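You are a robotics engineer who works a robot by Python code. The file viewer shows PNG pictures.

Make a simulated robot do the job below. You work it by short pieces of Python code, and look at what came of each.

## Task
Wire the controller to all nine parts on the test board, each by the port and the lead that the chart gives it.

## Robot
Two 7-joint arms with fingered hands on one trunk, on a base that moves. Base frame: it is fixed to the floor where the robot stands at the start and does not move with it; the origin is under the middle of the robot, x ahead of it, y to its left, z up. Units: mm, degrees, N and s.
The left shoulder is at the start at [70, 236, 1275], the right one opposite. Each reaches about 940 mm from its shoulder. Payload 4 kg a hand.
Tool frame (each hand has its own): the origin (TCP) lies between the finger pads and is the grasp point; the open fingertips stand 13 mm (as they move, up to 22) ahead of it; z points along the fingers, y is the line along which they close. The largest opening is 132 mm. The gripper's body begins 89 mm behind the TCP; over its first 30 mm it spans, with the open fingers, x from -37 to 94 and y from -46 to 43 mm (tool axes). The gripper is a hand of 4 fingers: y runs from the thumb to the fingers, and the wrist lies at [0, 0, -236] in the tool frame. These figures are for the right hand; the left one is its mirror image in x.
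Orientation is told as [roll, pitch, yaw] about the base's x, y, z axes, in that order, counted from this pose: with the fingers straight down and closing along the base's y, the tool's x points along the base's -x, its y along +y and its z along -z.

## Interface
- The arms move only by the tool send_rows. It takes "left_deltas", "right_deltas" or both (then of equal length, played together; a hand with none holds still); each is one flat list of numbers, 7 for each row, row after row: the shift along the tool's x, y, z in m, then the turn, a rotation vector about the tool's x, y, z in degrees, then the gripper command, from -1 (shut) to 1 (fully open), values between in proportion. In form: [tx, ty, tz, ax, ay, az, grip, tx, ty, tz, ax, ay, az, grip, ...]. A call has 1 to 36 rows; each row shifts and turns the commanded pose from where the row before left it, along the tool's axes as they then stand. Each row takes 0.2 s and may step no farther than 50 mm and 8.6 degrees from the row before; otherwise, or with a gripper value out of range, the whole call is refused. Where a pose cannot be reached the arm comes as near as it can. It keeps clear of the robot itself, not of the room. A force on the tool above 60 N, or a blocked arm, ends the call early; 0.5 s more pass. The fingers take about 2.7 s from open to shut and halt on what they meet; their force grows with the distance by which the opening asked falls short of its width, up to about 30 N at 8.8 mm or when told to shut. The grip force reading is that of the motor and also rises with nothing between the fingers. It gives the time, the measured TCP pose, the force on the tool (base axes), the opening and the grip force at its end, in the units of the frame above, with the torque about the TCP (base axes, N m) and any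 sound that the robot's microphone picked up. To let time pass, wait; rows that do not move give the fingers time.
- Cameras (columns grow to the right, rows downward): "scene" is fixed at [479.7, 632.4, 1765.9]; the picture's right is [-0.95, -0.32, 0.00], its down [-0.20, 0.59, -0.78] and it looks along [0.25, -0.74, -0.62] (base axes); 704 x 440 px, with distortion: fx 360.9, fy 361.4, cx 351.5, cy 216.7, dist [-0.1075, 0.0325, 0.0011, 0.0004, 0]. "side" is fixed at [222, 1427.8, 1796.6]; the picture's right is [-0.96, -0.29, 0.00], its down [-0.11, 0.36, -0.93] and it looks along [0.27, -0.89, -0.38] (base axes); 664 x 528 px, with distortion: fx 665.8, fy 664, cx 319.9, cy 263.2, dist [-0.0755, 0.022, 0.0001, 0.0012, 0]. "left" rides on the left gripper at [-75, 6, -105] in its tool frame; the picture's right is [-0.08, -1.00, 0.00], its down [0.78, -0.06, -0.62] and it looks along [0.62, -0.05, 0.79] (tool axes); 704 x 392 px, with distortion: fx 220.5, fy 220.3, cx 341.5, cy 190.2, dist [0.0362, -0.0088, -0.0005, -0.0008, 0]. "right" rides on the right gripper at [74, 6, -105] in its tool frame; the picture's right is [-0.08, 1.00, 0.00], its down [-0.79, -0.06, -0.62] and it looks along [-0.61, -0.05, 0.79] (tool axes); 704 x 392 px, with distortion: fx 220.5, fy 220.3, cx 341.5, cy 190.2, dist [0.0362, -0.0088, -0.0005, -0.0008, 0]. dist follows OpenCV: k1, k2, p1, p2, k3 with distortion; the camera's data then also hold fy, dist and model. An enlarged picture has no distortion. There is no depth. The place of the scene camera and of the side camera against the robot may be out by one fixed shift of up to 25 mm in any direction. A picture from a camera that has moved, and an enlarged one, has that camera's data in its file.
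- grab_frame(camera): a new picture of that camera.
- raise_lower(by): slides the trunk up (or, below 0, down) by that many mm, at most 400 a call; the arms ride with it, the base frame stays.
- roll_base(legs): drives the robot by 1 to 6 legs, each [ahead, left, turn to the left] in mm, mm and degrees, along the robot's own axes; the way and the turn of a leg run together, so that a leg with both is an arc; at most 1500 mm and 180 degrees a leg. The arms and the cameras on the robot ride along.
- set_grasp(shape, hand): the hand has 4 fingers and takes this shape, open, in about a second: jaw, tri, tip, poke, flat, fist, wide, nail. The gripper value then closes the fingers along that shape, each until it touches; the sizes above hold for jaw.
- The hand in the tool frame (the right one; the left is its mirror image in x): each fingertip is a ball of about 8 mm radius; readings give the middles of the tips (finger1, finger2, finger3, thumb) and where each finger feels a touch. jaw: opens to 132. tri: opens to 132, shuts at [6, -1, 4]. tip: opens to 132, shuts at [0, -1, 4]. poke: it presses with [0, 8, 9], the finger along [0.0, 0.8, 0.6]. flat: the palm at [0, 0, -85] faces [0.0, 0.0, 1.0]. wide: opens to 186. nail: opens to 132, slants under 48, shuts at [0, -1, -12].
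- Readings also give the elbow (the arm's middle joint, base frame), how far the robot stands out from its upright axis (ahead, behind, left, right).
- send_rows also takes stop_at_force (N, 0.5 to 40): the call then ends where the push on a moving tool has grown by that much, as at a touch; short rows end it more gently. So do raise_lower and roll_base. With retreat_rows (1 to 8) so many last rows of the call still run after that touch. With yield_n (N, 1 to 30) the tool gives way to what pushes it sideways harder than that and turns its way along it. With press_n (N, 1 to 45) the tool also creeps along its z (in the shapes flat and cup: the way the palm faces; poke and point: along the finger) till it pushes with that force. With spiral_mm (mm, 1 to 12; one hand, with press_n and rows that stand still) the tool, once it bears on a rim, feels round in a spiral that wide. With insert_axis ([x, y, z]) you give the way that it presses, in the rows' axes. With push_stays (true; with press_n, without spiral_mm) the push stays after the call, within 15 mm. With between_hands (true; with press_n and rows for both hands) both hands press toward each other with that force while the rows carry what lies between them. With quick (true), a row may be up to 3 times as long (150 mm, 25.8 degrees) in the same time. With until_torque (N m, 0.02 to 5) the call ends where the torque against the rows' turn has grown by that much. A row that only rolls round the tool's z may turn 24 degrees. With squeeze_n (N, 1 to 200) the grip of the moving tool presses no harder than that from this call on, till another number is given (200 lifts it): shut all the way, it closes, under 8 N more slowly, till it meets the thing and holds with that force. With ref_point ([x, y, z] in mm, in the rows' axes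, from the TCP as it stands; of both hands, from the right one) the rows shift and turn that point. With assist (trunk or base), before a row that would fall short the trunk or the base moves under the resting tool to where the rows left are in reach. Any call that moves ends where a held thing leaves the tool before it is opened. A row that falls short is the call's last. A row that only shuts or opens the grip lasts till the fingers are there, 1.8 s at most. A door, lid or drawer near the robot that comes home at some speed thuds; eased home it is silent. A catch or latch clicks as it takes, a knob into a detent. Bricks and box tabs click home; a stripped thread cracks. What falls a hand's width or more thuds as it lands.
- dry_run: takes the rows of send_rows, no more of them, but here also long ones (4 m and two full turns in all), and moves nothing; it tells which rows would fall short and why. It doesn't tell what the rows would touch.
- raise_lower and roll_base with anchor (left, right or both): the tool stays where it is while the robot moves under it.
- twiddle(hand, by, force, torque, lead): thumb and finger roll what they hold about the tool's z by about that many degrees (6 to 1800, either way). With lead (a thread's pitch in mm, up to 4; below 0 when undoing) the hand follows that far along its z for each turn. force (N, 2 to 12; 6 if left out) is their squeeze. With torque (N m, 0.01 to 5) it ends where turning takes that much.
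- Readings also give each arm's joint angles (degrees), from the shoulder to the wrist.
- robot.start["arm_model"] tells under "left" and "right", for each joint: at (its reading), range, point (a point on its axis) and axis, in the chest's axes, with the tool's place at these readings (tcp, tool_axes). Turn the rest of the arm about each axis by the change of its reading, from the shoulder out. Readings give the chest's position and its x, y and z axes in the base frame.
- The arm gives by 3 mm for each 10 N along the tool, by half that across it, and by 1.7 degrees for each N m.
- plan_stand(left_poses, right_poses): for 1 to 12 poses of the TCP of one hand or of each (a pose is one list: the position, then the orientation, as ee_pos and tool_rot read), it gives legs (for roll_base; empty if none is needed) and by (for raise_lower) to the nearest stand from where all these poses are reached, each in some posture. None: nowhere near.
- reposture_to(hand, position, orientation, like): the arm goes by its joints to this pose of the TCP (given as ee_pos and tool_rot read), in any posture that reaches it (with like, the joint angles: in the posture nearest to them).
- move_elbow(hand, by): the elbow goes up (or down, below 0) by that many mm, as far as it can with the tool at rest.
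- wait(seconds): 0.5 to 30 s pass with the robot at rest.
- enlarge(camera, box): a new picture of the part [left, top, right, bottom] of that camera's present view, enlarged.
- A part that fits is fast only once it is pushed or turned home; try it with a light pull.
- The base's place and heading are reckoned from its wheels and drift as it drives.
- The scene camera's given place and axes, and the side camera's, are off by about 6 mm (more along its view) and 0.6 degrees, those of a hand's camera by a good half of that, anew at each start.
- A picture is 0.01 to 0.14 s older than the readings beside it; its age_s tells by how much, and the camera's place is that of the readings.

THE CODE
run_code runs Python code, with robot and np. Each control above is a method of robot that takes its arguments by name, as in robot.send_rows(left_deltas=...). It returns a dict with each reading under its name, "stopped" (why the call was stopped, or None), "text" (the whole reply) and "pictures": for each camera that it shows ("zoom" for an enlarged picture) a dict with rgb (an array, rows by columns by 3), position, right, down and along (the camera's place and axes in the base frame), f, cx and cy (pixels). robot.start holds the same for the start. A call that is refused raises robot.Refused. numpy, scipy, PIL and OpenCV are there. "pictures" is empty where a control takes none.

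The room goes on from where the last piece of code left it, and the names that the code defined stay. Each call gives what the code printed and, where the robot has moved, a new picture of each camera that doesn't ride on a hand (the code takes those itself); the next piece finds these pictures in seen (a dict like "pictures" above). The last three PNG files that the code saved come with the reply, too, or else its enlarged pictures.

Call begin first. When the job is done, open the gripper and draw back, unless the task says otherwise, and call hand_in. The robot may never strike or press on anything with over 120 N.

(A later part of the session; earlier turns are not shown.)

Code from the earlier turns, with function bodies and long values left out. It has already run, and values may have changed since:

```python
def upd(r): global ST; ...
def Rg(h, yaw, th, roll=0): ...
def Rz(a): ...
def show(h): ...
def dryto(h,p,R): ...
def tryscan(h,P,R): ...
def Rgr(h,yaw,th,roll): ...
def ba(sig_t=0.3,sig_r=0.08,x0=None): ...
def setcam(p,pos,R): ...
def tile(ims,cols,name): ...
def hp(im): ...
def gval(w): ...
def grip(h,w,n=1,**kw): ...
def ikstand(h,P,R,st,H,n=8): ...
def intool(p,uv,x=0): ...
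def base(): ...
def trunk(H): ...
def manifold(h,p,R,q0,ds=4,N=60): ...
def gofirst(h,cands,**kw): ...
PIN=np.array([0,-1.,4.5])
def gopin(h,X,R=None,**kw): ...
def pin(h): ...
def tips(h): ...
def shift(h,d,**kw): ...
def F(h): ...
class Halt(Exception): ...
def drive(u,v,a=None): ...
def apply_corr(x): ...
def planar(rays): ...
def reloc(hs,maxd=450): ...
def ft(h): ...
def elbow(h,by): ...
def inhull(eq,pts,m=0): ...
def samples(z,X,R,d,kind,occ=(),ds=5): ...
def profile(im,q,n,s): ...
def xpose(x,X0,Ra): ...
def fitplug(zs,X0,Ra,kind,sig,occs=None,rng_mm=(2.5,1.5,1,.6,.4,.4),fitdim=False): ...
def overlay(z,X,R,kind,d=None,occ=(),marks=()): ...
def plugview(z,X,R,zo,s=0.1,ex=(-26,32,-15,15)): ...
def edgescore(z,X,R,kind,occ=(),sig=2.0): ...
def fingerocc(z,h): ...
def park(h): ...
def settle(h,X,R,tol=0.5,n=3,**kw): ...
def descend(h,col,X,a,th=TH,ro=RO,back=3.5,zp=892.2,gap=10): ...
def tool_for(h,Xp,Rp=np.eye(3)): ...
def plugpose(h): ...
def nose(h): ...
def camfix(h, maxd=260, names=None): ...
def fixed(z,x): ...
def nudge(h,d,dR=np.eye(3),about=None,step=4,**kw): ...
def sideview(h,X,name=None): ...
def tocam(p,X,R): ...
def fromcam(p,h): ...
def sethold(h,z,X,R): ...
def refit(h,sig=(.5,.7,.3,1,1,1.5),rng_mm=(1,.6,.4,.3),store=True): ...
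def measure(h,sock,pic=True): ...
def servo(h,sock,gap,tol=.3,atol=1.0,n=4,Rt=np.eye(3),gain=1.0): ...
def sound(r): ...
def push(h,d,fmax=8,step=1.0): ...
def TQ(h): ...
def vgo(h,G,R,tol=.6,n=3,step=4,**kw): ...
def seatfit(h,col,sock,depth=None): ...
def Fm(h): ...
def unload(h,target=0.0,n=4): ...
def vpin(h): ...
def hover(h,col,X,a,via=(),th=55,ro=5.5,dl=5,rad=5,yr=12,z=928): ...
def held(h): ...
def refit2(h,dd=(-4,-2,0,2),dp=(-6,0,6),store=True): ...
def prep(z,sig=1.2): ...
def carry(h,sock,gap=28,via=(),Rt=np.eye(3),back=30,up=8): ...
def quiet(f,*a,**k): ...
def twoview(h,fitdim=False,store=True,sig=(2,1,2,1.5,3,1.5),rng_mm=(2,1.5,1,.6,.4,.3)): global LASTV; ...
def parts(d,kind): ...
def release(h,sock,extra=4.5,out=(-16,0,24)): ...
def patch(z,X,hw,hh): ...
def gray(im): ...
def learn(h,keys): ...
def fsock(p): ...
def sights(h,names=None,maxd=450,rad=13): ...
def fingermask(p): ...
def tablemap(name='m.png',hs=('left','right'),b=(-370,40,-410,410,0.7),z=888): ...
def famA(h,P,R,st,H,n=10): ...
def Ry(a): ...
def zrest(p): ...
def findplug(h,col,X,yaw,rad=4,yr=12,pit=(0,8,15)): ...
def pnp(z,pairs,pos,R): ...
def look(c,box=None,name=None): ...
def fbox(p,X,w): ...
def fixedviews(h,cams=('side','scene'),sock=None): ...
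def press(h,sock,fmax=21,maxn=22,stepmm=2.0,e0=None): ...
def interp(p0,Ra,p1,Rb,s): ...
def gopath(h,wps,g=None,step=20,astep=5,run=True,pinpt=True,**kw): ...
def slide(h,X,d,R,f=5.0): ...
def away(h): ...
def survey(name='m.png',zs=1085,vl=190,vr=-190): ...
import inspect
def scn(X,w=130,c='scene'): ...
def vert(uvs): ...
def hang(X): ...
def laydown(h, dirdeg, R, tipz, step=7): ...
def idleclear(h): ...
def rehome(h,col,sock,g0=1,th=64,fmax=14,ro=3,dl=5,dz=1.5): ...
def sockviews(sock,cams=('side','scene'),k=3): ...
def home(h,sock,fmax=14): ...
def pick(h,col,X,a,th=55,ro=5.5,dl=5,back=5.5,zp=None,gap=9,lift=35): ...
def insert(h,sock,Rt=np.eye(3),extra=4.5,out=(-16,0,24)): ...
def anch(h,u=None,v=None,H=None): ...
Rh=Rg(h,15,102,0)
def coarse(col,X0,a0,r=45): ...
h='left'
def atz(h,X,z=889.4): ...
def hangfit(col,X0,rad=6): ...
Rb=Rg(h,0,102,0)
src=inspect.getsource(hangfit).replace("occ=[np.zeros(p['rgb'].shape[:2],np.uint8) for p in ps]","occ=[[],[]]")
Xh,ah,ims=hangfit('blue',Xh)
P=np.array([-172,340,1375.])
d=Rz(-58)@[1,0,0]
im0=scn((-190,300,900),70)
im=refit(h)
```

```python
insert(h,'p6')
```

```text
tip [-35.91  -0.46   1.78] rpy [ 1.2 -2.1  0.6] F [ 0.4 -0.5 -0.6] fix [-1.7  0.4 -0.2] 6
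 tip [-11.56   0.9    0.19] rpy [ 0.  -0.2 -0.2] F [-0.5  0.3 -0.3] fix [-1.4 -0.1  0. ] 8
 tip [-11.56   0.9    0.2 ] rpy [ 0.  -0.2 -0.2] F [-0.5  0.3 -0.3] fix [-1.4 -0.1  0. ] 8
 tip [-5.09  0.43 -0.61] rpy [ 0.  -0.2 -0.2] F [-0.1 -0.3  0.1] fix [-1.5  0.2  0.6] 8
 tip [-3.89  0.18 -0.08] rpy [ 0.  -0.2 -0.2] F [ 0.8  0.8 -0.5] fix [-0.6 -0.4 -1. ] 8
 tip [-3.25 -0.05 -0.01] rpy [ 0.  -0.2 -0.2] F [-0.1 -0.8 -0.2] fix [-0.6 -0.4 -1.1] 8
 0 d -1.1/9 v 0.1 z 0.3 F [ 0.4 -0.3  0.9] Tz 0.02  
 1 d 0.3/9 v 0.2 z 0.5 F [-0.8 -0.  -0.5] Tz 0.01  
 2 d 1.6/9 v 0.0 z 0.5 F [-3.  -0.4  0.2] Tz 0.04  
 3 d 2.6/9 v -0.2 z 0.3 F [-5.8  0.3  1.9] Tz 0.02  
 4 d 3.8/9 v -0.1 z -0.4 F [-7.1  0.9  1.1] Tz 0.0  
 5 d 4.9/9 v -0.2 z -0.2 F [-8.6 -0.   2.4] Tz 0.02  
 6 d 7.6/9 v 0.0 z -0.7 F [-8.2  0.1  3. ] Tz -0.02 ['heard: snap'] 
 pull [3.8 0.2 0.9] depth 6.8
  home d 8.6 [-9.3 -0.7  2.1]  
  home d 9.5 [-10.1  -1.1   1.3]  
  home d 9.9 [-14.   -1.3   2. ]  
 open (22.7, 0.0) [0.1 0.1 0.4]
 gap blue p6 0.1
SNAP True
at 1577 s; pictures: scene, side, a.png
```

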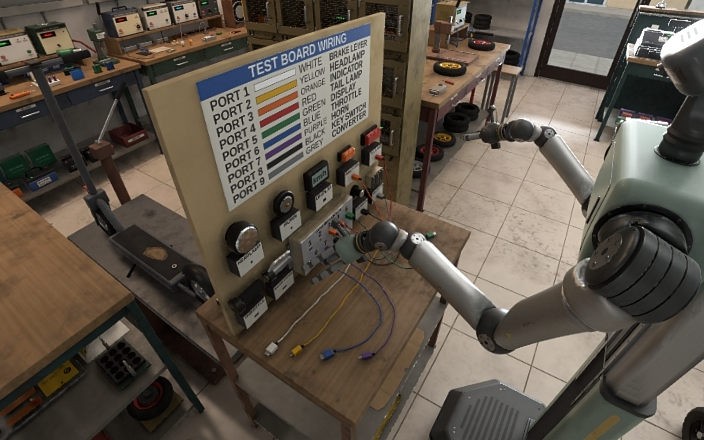

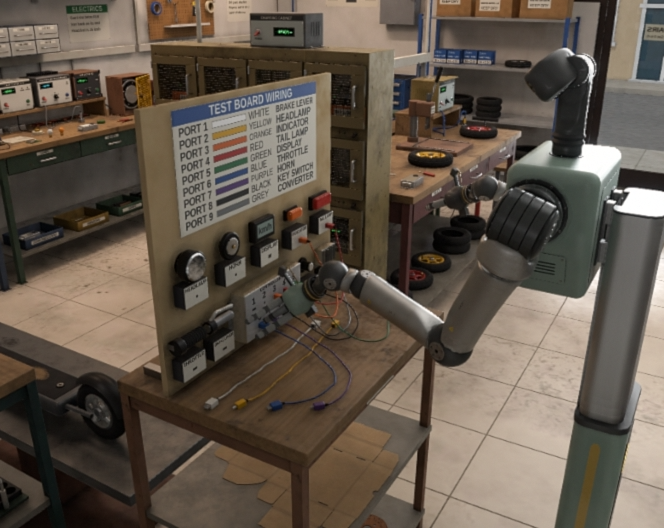

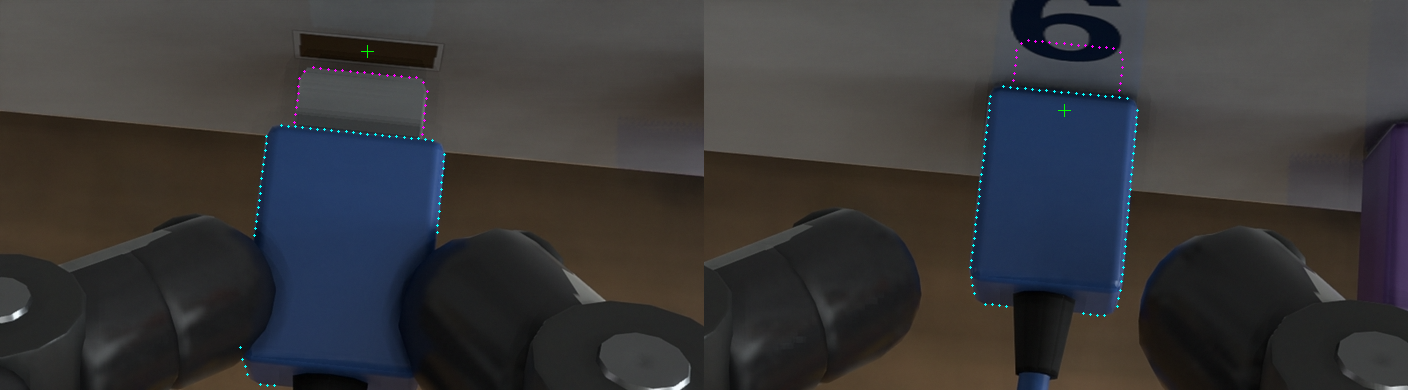

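```python
away(h);grip(h,38,1)
gopath(h,[((-170,420,1070),Rg(h,25,58,3))],step=30,astep=6)
gopath('right',[((-220,-560,1130),Rg('right',-15,62))],step=35,astep=7)
drive(-720,-260,0);trunk(1345);upd(robot.wait(seconds=.5));reloc([h]);print(base());show('right')
coarse('blue',(-195,297),70);c,a0=coarse('yellow',(-122,331),80,r=35)
gopath(h,[((-160,280,1000),Rg(h,55,58,5))],step=30,astep=6);show(h)
X,a,im=hover(h,'yellow',(-122,331),78);show(h)
R=Rg(h,a+6,55,5.5);print(dryto(h,np.array([X[0],X[1]-5,890])-R@PIN,R))
tile([im,scn((-150,280,900),90)],1,'a.png')
```

```text
base [-721.19 -255.54    0.06]
reloc 11 [-0.72 -0.65  0.11] 0.44
[-721.44 -257.49    0.17]
right B [-182.57 -763.62 1088.8 ] rpy [  0.3   61.9  165.87] F [-0.44  0.07 -0.6 ] w 38.0 gf 0.0 q [-10.2  27.2  38.4 125.5 -53.  -48.4 151.3] elb [-679.37 -671.68 1048.2 ]
coarse blue [-199.9  292.4] 89.4 600.75
coarse yellow [-124.8  330.5] 86.7 554.49
left B [-163.72  278.47 1003.4 ] rpy [  9.4  -57.9   46.97] F [0.01 0.32 0.1 ] w 37.8 gf 0.2 q [ 11.   18.8  -7.6 102.8  80.3 -57.4  64.4] elb [-559.83   82.94 1028.6 ]
yellow at [-122.32  329.42  888.6 ] yaw 77.5 pitch 3.9 inl 1.0
left B [-121.59  326.86  929.  ] rpy [  9.7  -54.3   75.07] F [-0.39 -0.75 -0.1 ] w 37.8 gf 0.0 q [ 38.7   2.7  13.6  54.   76.6 -29.5  78.8] elb [-412.6     0.12 1096.1 ]
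every row is in reach
at 1591 s; pictures: scene, side, a.png
```

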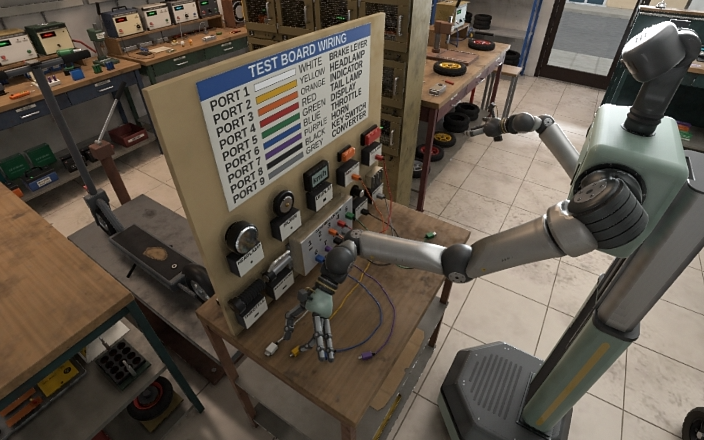

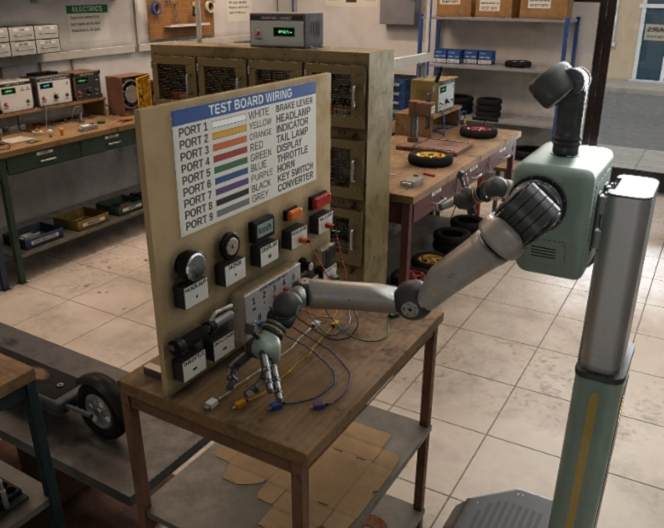

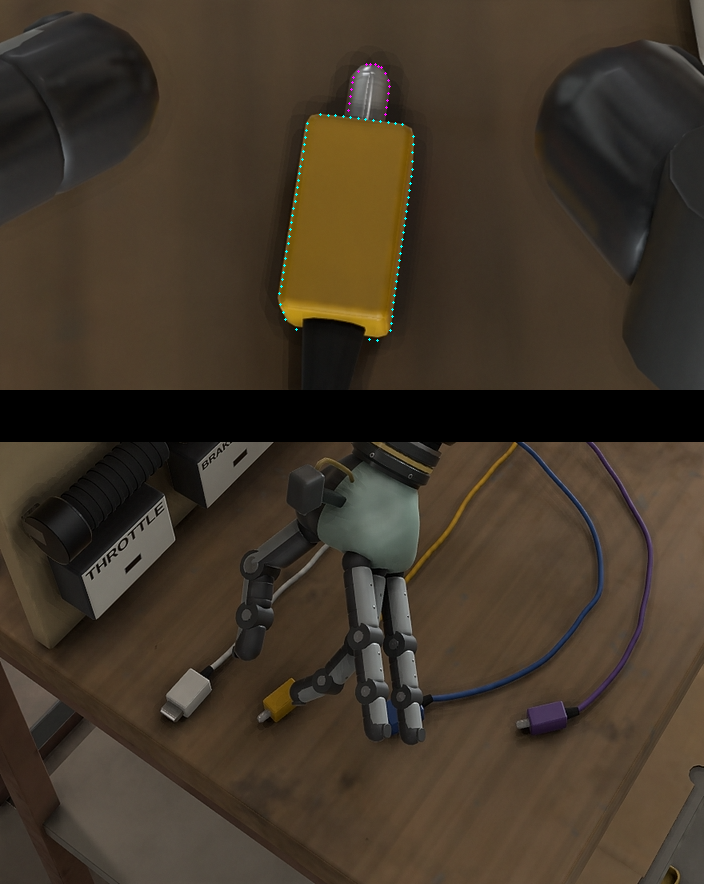

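```python
ims=pick(h,'yellow',X,a,th=55,ro=6.5,dl=6,back=6);idleclear(h)
gopath(h,[((-112,430,945),Rg(h,75,60,5)),((-105,520,955),Rg(h,60,66,4))],step=8,astep=4);upd(robot.wait(seconds=.5));show(h)
tile(ims+[scn((-130,0,900),100),scn((-130,0,920),120,'side')],2,'a.png')
```

```text
pin err [ 0.68 -0.28  0.91] tips z [931.43 894.7  894.9  891.2 ] F [-0.72 -1.38  1.7 ]
yellow at [-123.15  328.66  889.66] yaw 77.5 pitch 3.7 inl 1.0
pinch will be [-5.4 -1.4  2.7]
(9.5, 11.2) [None, [0.1, 6.8, 3.6], None, [-0.2, -7.9, 3.9]]
refit [ 0.41 -1.48 -0.38  1.34 -1.24  2.41] inl 1.0 95
refit [ 0.03  0.   -0.06  0.05 -0.13  0.  ] inl 1.0 96
pinch in plug [-5.   0.4  4.3] lean 56.9 y axis [-3.8  4.6]
clearance of tips behind the plug front [ 1.6  8.9 26.8  9. ] lateral [ 79.  14.  80. -12.] z [31.  6. -8.  6.]
left B [-108.35  514.98  957.5 ] rpy [  9.4  -65.8   51.37] F [-0.15  0.48 -0.6 ] w 9.5 gf 10.8 q [ 25.9  19.2  27.4  61.1  27.8 -28.   88. ] elb [-487.23  104.05 1069.1 ]
at 1606 s; pictures: scene, side, a.png
```

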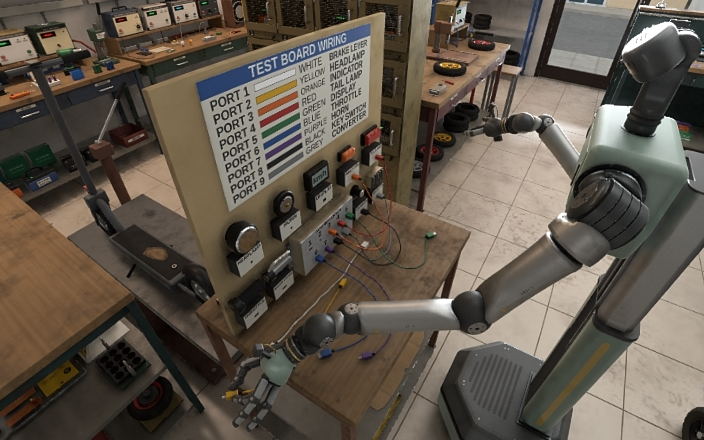

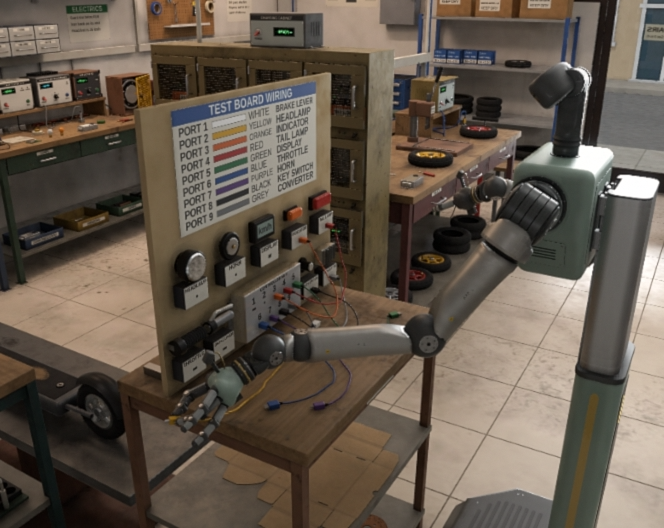

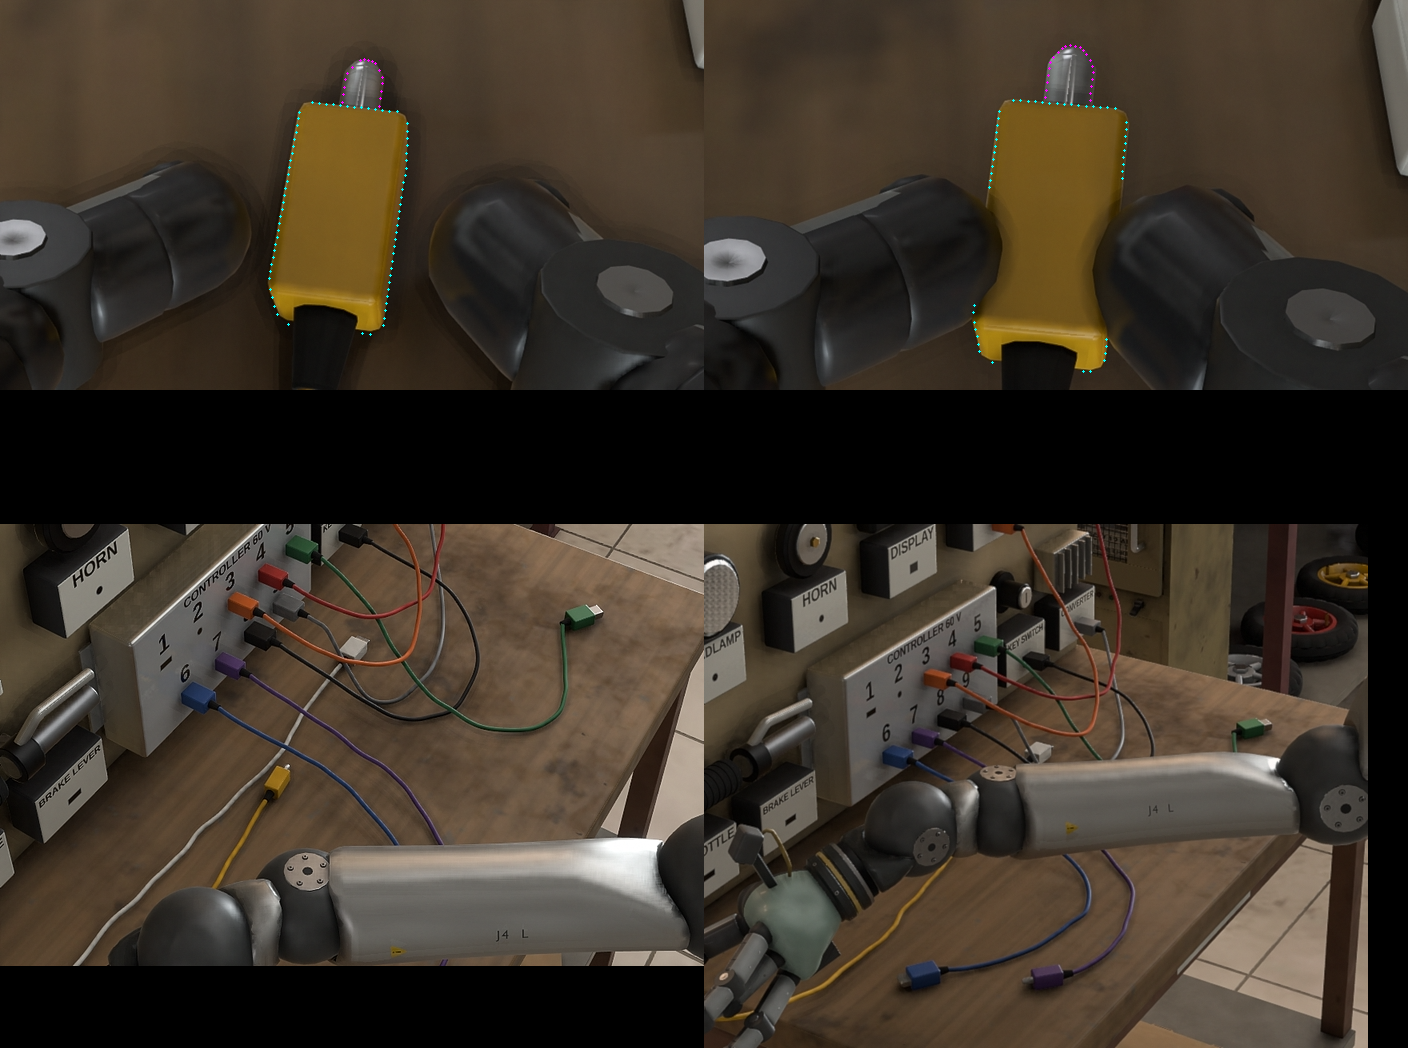

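```python
gopath(h,[((-115,570,985),Rg(h,55,68,3)),((-130,540,1090),Rg(h,45,78,0)),((-140,490,1140),Rg(h,40,82,0))],step=10,astep=4)
elbow(h,30)
anch(h,-880,-90,1440)
gopath(h,[((-125,350,1250),Rg(h,25,92,0)),((-105,240,1330),Rg(h,15,100,0)),((-90,190,1420),Rh)],step=13,astep=4);upd(robot.wait(seconds=1.5))
im0=scn((-120,170,930),90)
Ry_=Rg(h,-25,102,0)
gopath(h,[((-220,170,1425),Rg(h,5,102,0)),((-270,0,1425),Rg(h,-10,102,0)),((-270,-277,1412),Ry_),((-270,-277,1385),Ry_)],step=14,astep=4);upd(robot.wait(seconds=3));show(h)
Xh,ah,ims=hangfit('yellow',(-295,-265,918));tile([im0]+ims,2,'a.png')
```

```text
elbow left [-629.71  187.09 1069.  ] [ -1.   34.4  32.   95.9  -1.3 -33.5 120.1] 
base [-878.93  -95.86    0.07] H 1438.1
left B [-138.16  484.55 1141.1 ] rpy [  1.1  -81.9   38.67] F [-0.05 -0.85 -0.4 ] w 9.5 gf 11.3 q [ 21.1  17.1   3.7  76.3  29.  -23.2  98.3] elb [-658.98  242.19 1142.5 ]
left B [-274.87 -273.1  1387.  ] rpy [-179.2   -77.8   154.37] F [1.25 0.7  0.  ] w 9.5 gf 11.8 q [ 27.7  -7.2 -57.5 107.1  38.6 -29.7  84. ] elb [-637.35   73.92 1143.5 ]
hang [-297.6 -263.5  920.6] [0.3, 0.3] [(17.75, 20), (17.74, 110), (17.7, 120), (17.54, 30), (17.44, 100)]
at 1647 s; pictures: scene, side, a.png
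```

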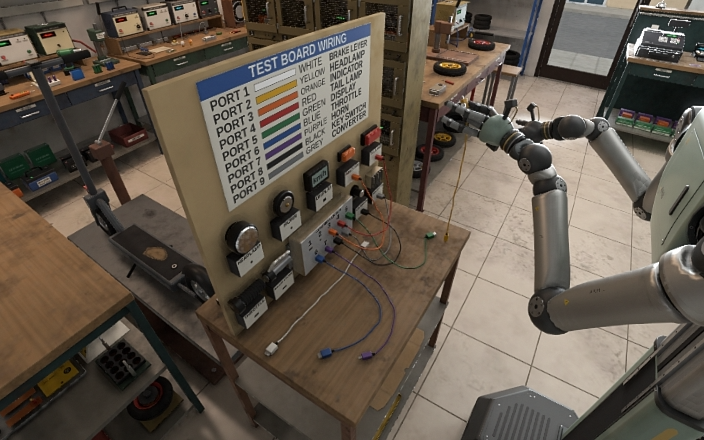

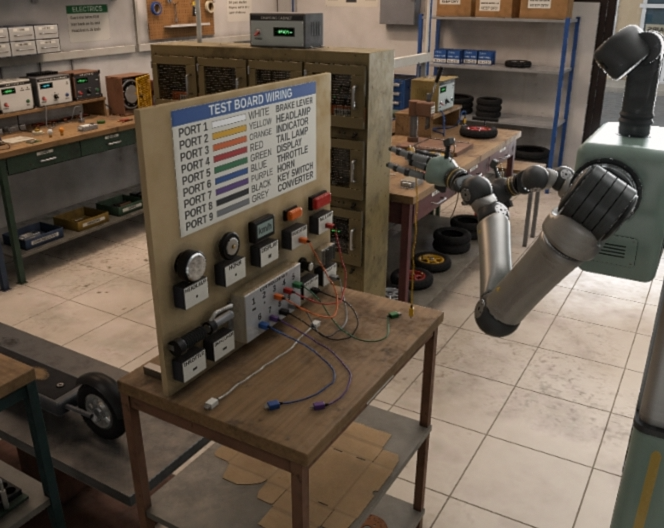

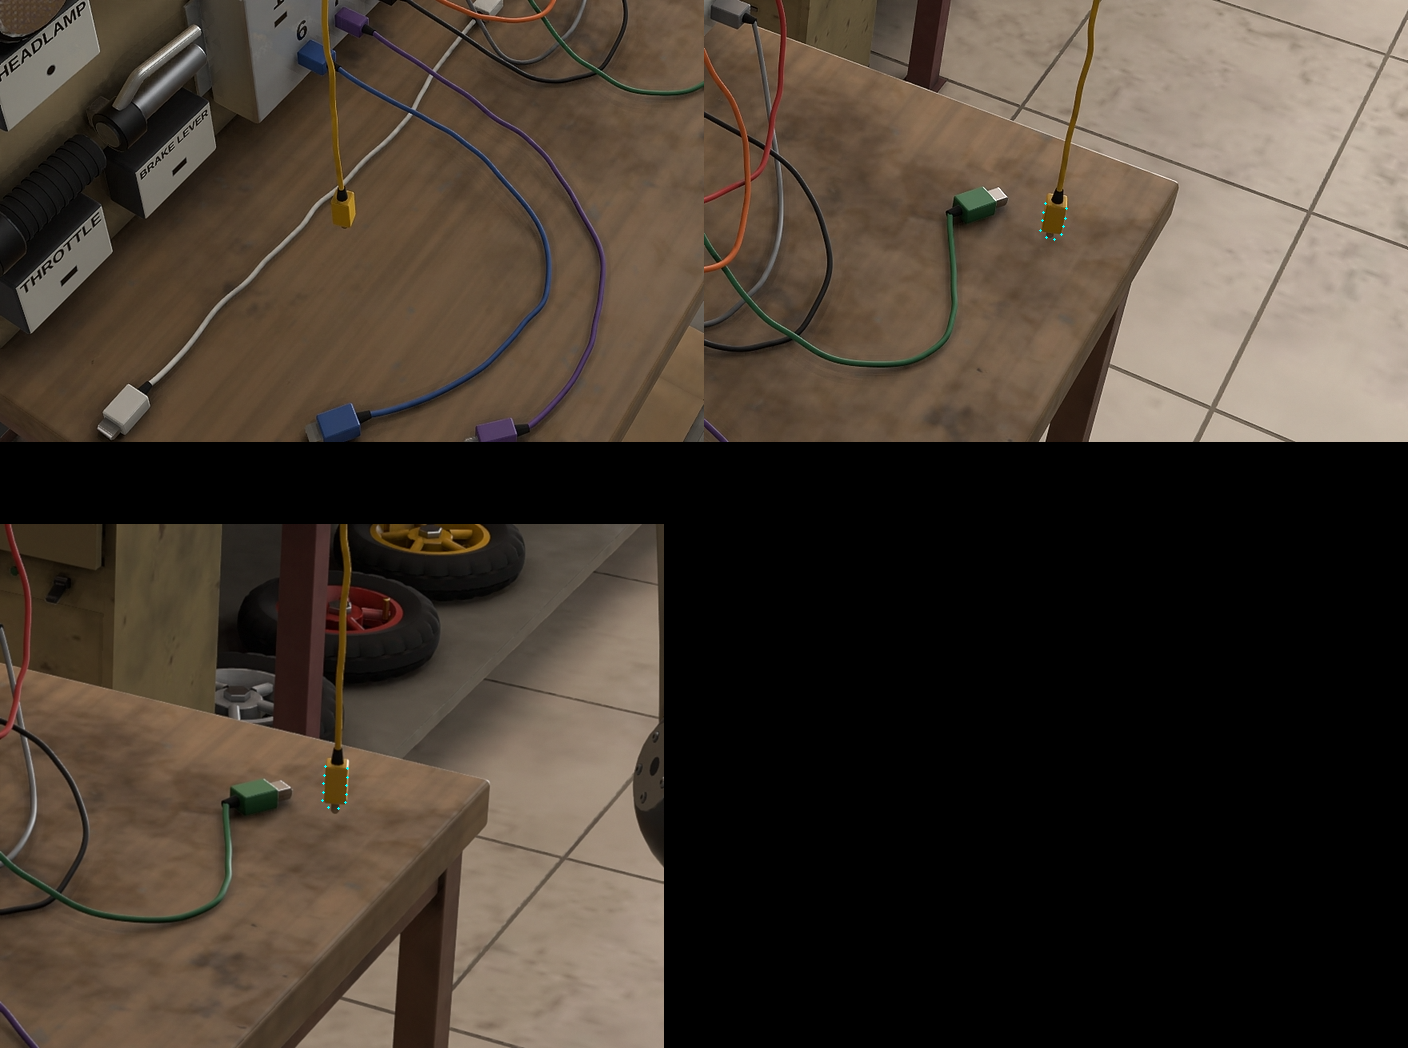

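```python
laydown(h,90,Ry_,Xh[2]-23)
gopath(h,[((-220,-30,1200),Rg(h,-10,84,0)),((-160,40,1090),Rg(h,4,62,3))],step=12,astep=4)
anch(h,-760,-60,1400);upd(robot.wait(seconds=.5));show('right');reloc([h])
carry(h,'p2',35)
refit(h,sig=(1,1,1,2,3,2),rng_mm=(1.5,1,.6,.4,.3));im=refit(h);held(h);idleclear(h)
tile([im]+fixedviews(h,sock='p2')+[scn((-220,-80,920),110)],2,'a.png')
```

```text
base [-765.17  -57.24   -0.03] H 1399.9
left B [-162.96   41.62 1093.  ] rpy [  7.2  -62.    -2.83] F [ 0.35 -0.1   0.3 ] w 9.5 gf 11.4 q [ 19.1  12.7 -56.1 115.5  80.  -58.1  64.3] elb [-564.34  227.11 1078.2 ]
right B [-222.27 -559.81 1141.2 ] rpy [  0.1   61.9  165.67] F [-0.55 -0.59  0.1 ] w 38.0 gf 0.0 q [-10.2  26.8  38.3 125.5 -52.6 -48.5 150.6] elb [-722.71 -466.6  1099.9 ]
reloc 13 [-1.72  4.1   0.1 ] 0.27
left B [ -65.18   49.35 1015.9 ] rpy [  8.4  -56.4   -3.23] F [ 0.59 -0.55  0.1 ] w 10.2 gf 11.3 q [ 19.9   6.7 -40.   92.6  42.6 -55.3  89.1] elb [-552.64  203.57 1080.8 ]
refit [ 0.56  0.29  0.3  -0.46 -8.45 -1.56] inl 0.97 103
refit [ 0.02  0.02 -0.01 -0.22 -0.17 -0.1 ] inl 0.98 100
pinch in plug [-4.9 -0.1  4.8] lean 48.2 y axis [-4.8  5.9]
clearance of tips behind the plug front [ 0.9  9.8 31.1  9.2] lateral [ 77.  12.  79. -14.] z [29.  5. -4.  4.]
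at 1667 s; pictures: scene, side, a.png
```

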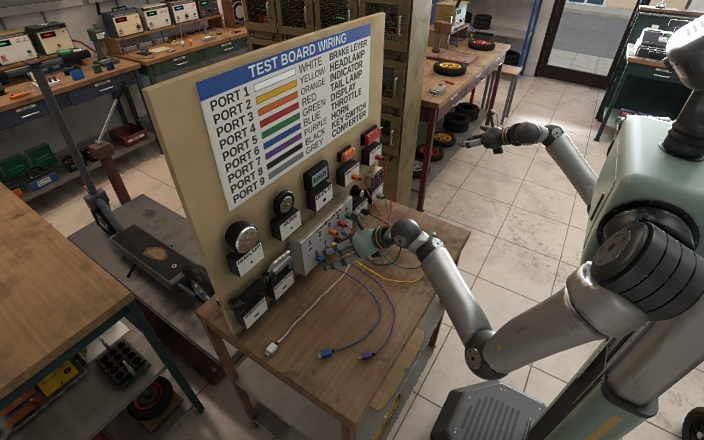

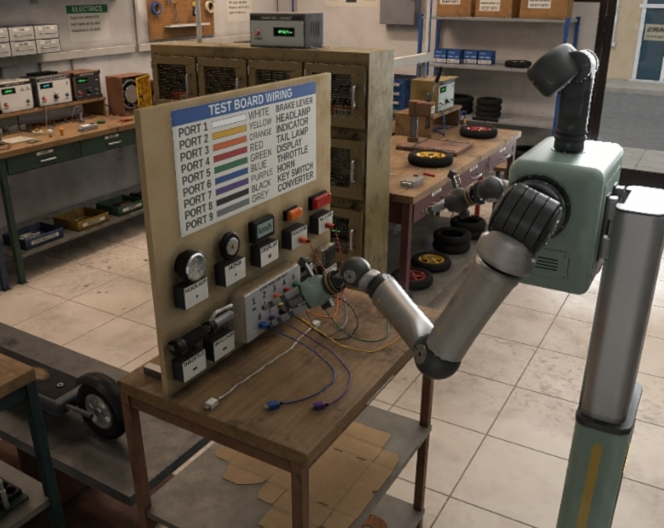

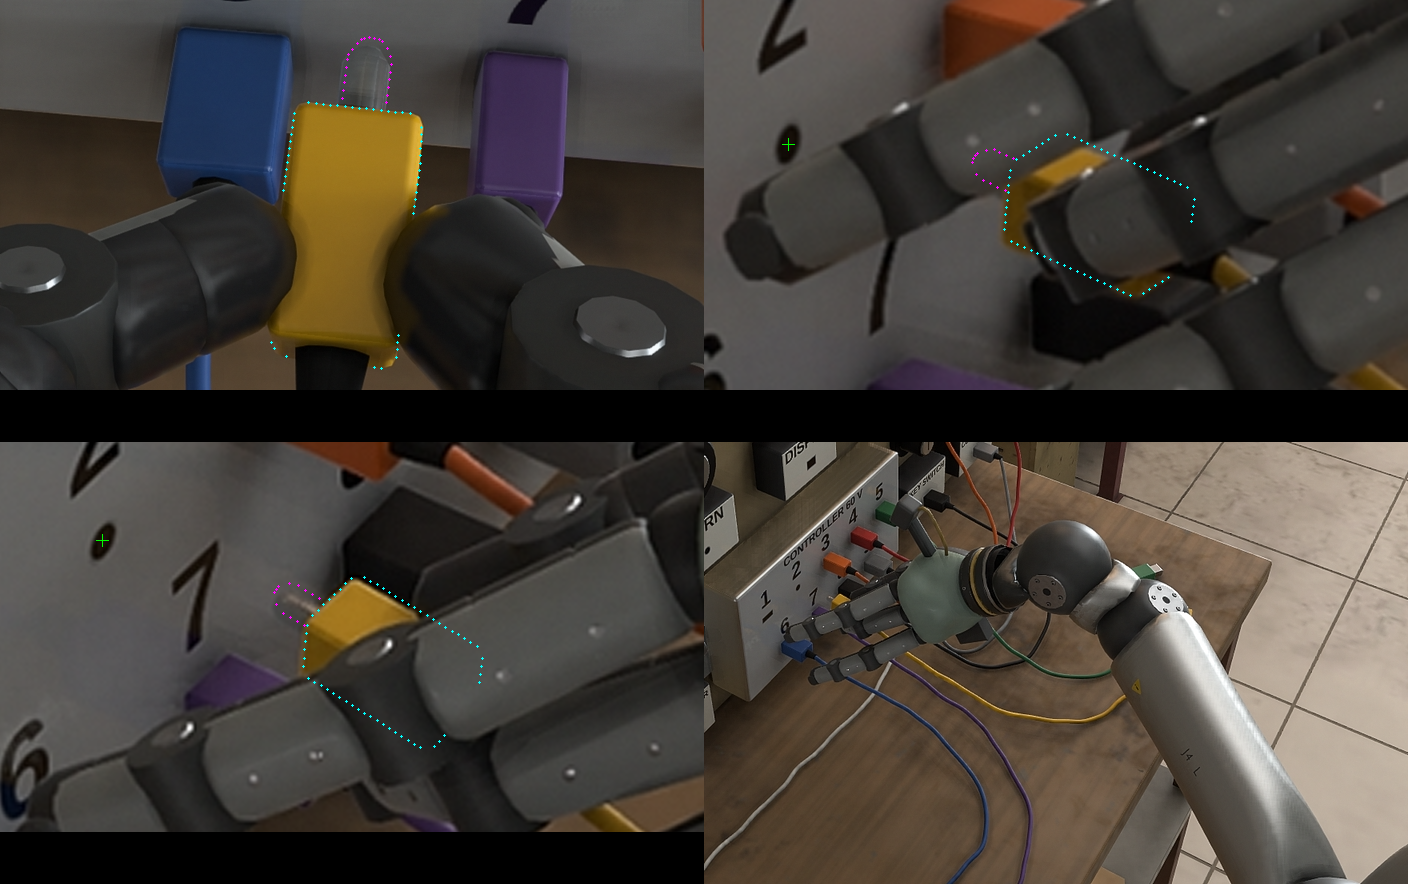

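```python
servo(h,'p2',25,tol=1.2,n=2)
im=refit(h,sig=(1,1,1,2,3,2));held(h);idleclear(h)
tile([im]+fixedviews(h,sock='p2'),2,'a.png')
```

```text
tip [-34.39  -1.66   4.9 ] rpy [-0.5 -8.3 -1.6] F [ 0.6 -0.5  0.1] fix [-0.4 -1.9  0.6] 10
 tip [-24.73  -0.14   1.12] rpy [ 0.1 -0.3 -0.1] F [ 0.8  0.1 -0.7] fix [-1.2 -1.4 -0.3] 10
refit [ 0.02  0.   -0.09  0.21  1.01  0.51] inl 0.82 99
pinch in plug [-5.  -0.1  4.8] lean 49.3 y axis [-4.3  5.6]
clearance of tips behind the plug front [ 1.5 10.6 31.1 10.2] lateral [ 78.  13.  80. -13.] z [28.  4. -5.  4.]
at 1668 s; pictures: scene, side, a.png
```

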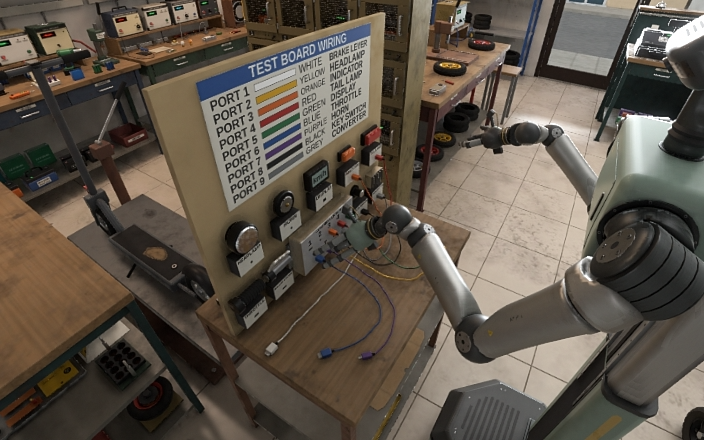

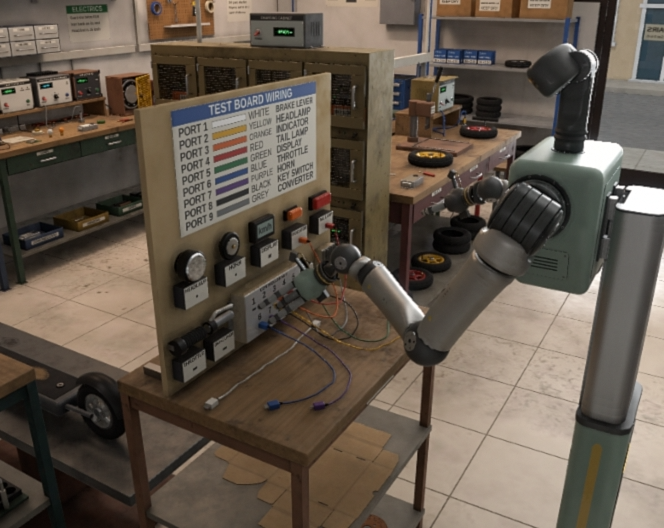

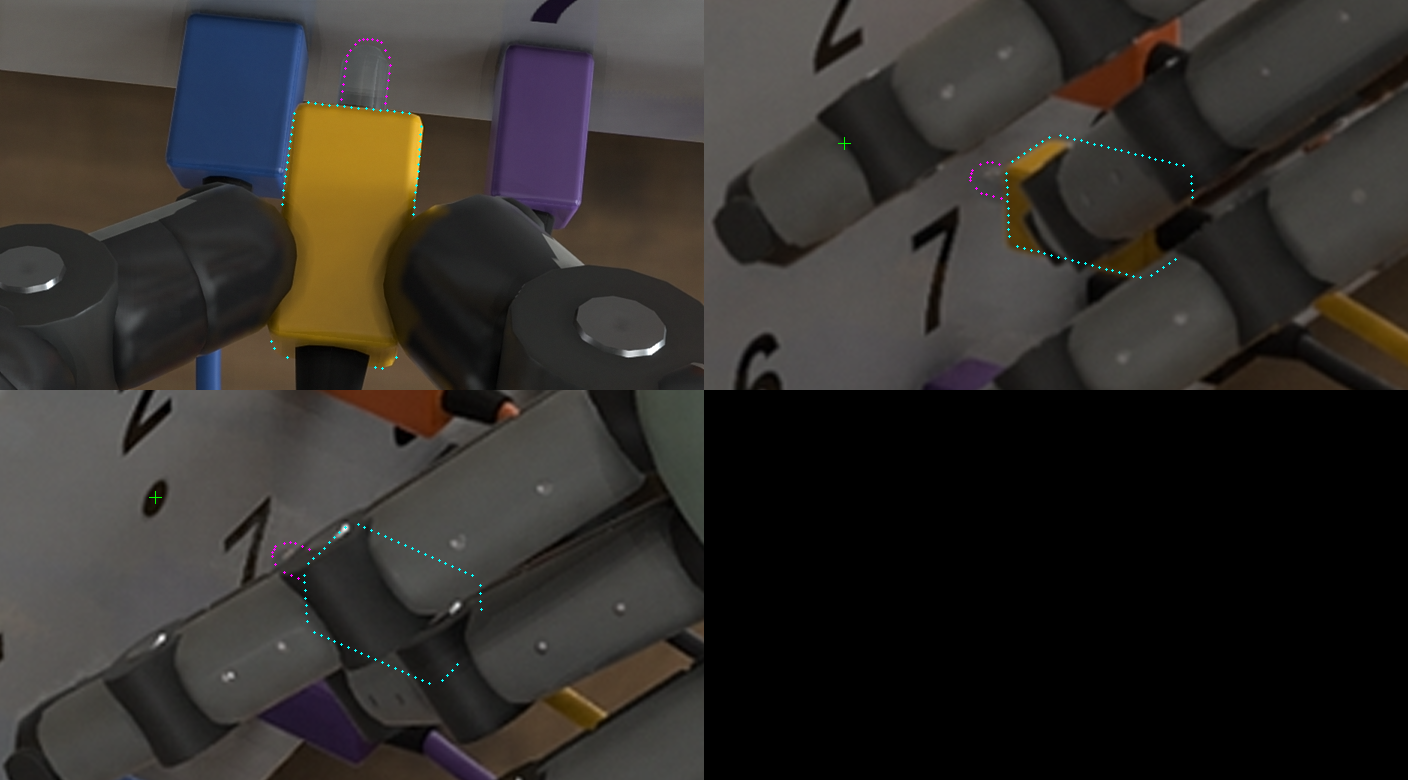

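```python
insert(h,'p2')
```

```text
tip [-24.71   0.06   0.63] rpy [0.3 0.7 0.5] F [ 0.8  0.1 -0.7] fix [-1.2 -1.4 -0.3] 10
 tip [-12.21  -0.03  -0.64] rpy [-0.3 -0.1 -0.1] F [-0.  -0.9 -0.1] fix [-1.3 -0.9  0.1] 9
 tip [-12.21  -0.03  -0.64] rpy [-0.3 -0.1 -0.1] F [-0.  -0.9 -0.1] fix [-1.3 -0.9  0.1] 9
 tip [-6.32  0.51 -0.37] rpy [-0.3 -0.1 -0.1] F [ 0.4 -0.3  0.5] fix [-0.4 -1.4 -0.1] 8
 tip [-3.19  0.13 -0.36] rpy [-0.3 -0.  -0.2] F [ 0.5  1.4 -0.5] fix [ 1.  -0.8  0.4] 8
 0 d -1.0/10 v -0.1 z 0.4 F [1.3 1.  0.4] Tz 0.0  
 1 d 0.3/10 v -0.4 z 0.2 F [-0.4  0.3 -0.4] Tz 0.03  
 2 d 2.0/10 v -0.3 z 0.6 F [-1.4  0.4 -0.1] Tz -0.01  
 3 d 3.7/10 v -0.5 z 0.5 F [-4.2 -0.2  1. ] Tz 0.01  
 4 d 4.8/10 v -0.3 z 0.2 F [-5.5  0.4  1.3] Tz -0.05  
 5 d 5.8/10 v -0.4 z 0.3 F [-7.4 -0.3  2.2] Tz -0.03  
 6 d 6.6/10 v -0.3 z -0.2 F [-9.2 -1.3  1.1] Tz -0.05  
 7 d 9.7/10 v -0.2 z -0.0 F [-7.7 -0.8  2. ] Tz -0.04 ['heard: snap'] 
 pull [3.4 1.2 0.4] depth 8.5
  home d 10.5 [-9.7 -0.2  2.3]  
  home d 11.0 [-11.2   1.    1. ]  
  home d 11.3 [-15.6   0.3   2.5]  
 open (18.3, 0.0) [0.1 0.1 0.2]
 gap yellow p2 0.2
SNAP True
at 1707 s; pictures: scene, side, a.png
```

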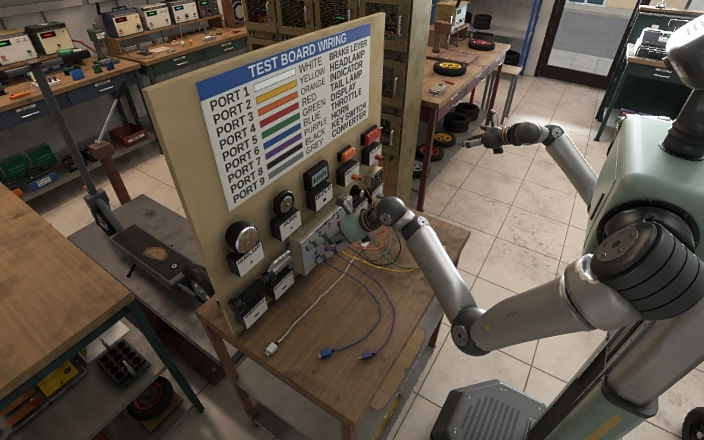

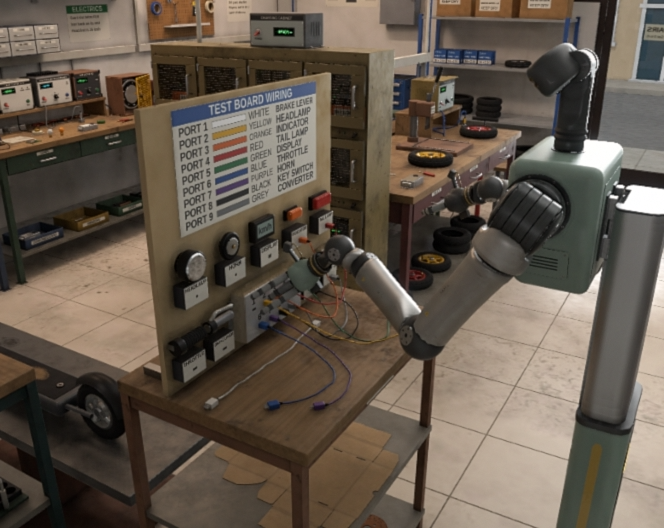

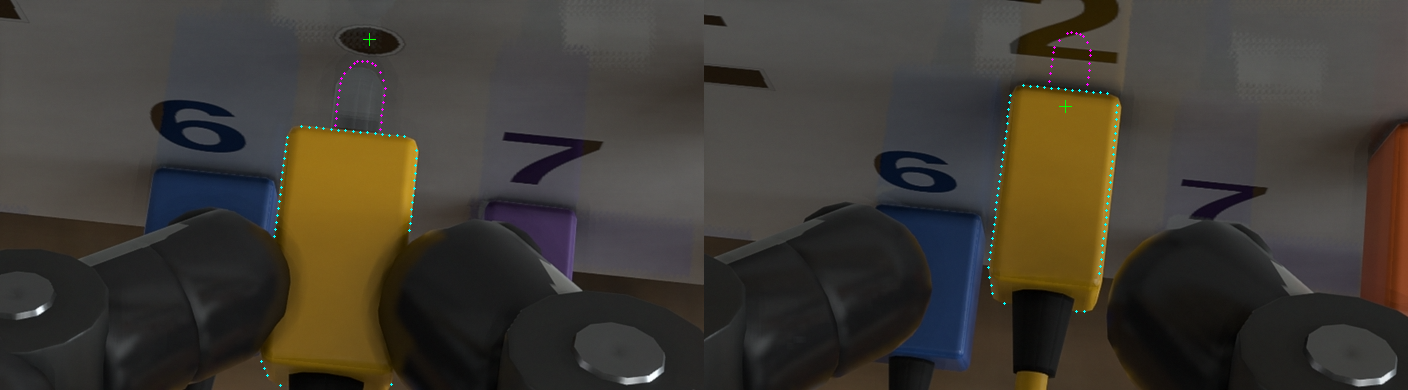

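```python
away(h);grip(h,34,1)
gopath(h,[((-170,420,1090),Rg(h,25,58,3))],step=30,astep=6)
drive(-715,-260,0);trunk(1345);upd(robot.wait(seconds=.5));reloc([h]);print(base());show('right')
gopath(h,[((-150,330,1000),Rg(h,55,58,5)),((-110,360,935),Rg(h,84,55,5.5))],step=30,astep=6);show(h)
r=gopin(h,(-65,361,923),Rg(h,86,55,5.5),step=6,stop_at_force=4);upd(robot.wait(seconds=.5));show(h)
X,a,im=findplug(h,'white',(-62,363),90,rad=5,yr=8,pit=(0,4))
R=Rg(h,a-3,55,5.5);print(dryto(h,np.array([X[0],X[1]-5,890])-R@PIN,R))
tile([im,look(h)['rgb'],scn((-60,280,950),90),scn((-60,280,950),100,'side')],2,'a.png')
```

```text
base [-708.9  -255.6    -0.23]
reloc 10 [-1.53 -0.8   0.26] 0.4
[-709.31 -259.47    0.03]
right B [-173.46 -765.85 1087.3 ] rpy [  0.3   61.9  165.83] F [-0.2  -1.01 -0.3 ] w 38.0 gf 0.0 q [-10.1  27.   38.3 125.5 -53.  -48.6 151.1] elb [-673.24 -673.39 1044.6 ]
left B [-109.89  354.42  935.7 ] rpy [  9.5  -54.6   76.13] F [ 0.26  0.19 -0.8 ] w 34.1 gf 0.0 q [ 37.9  32.7 -42.8  55.1  66.2 -83.8 123. ] elb [-439.67  143.43 1118.5 ]
OFF by 4.3 0.3 
left B [-66.57 360.74 928.3 ] rpy [  9.2  -54.5   78.63] F [ 0.07  0.44 -0.6 ] w 34.1 gf 0.0 q [ 46.3  23.6 -37.   35.2  52.6 -73.6 132.9] elb [-389.35   94.36 1141.5 ]
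white at [-63.91 362.02 888.08] yaw 90.0 pitch 0.2 inl 1.0
every row is in reach
at 1724 s; pictures: scene, side, a.png
```

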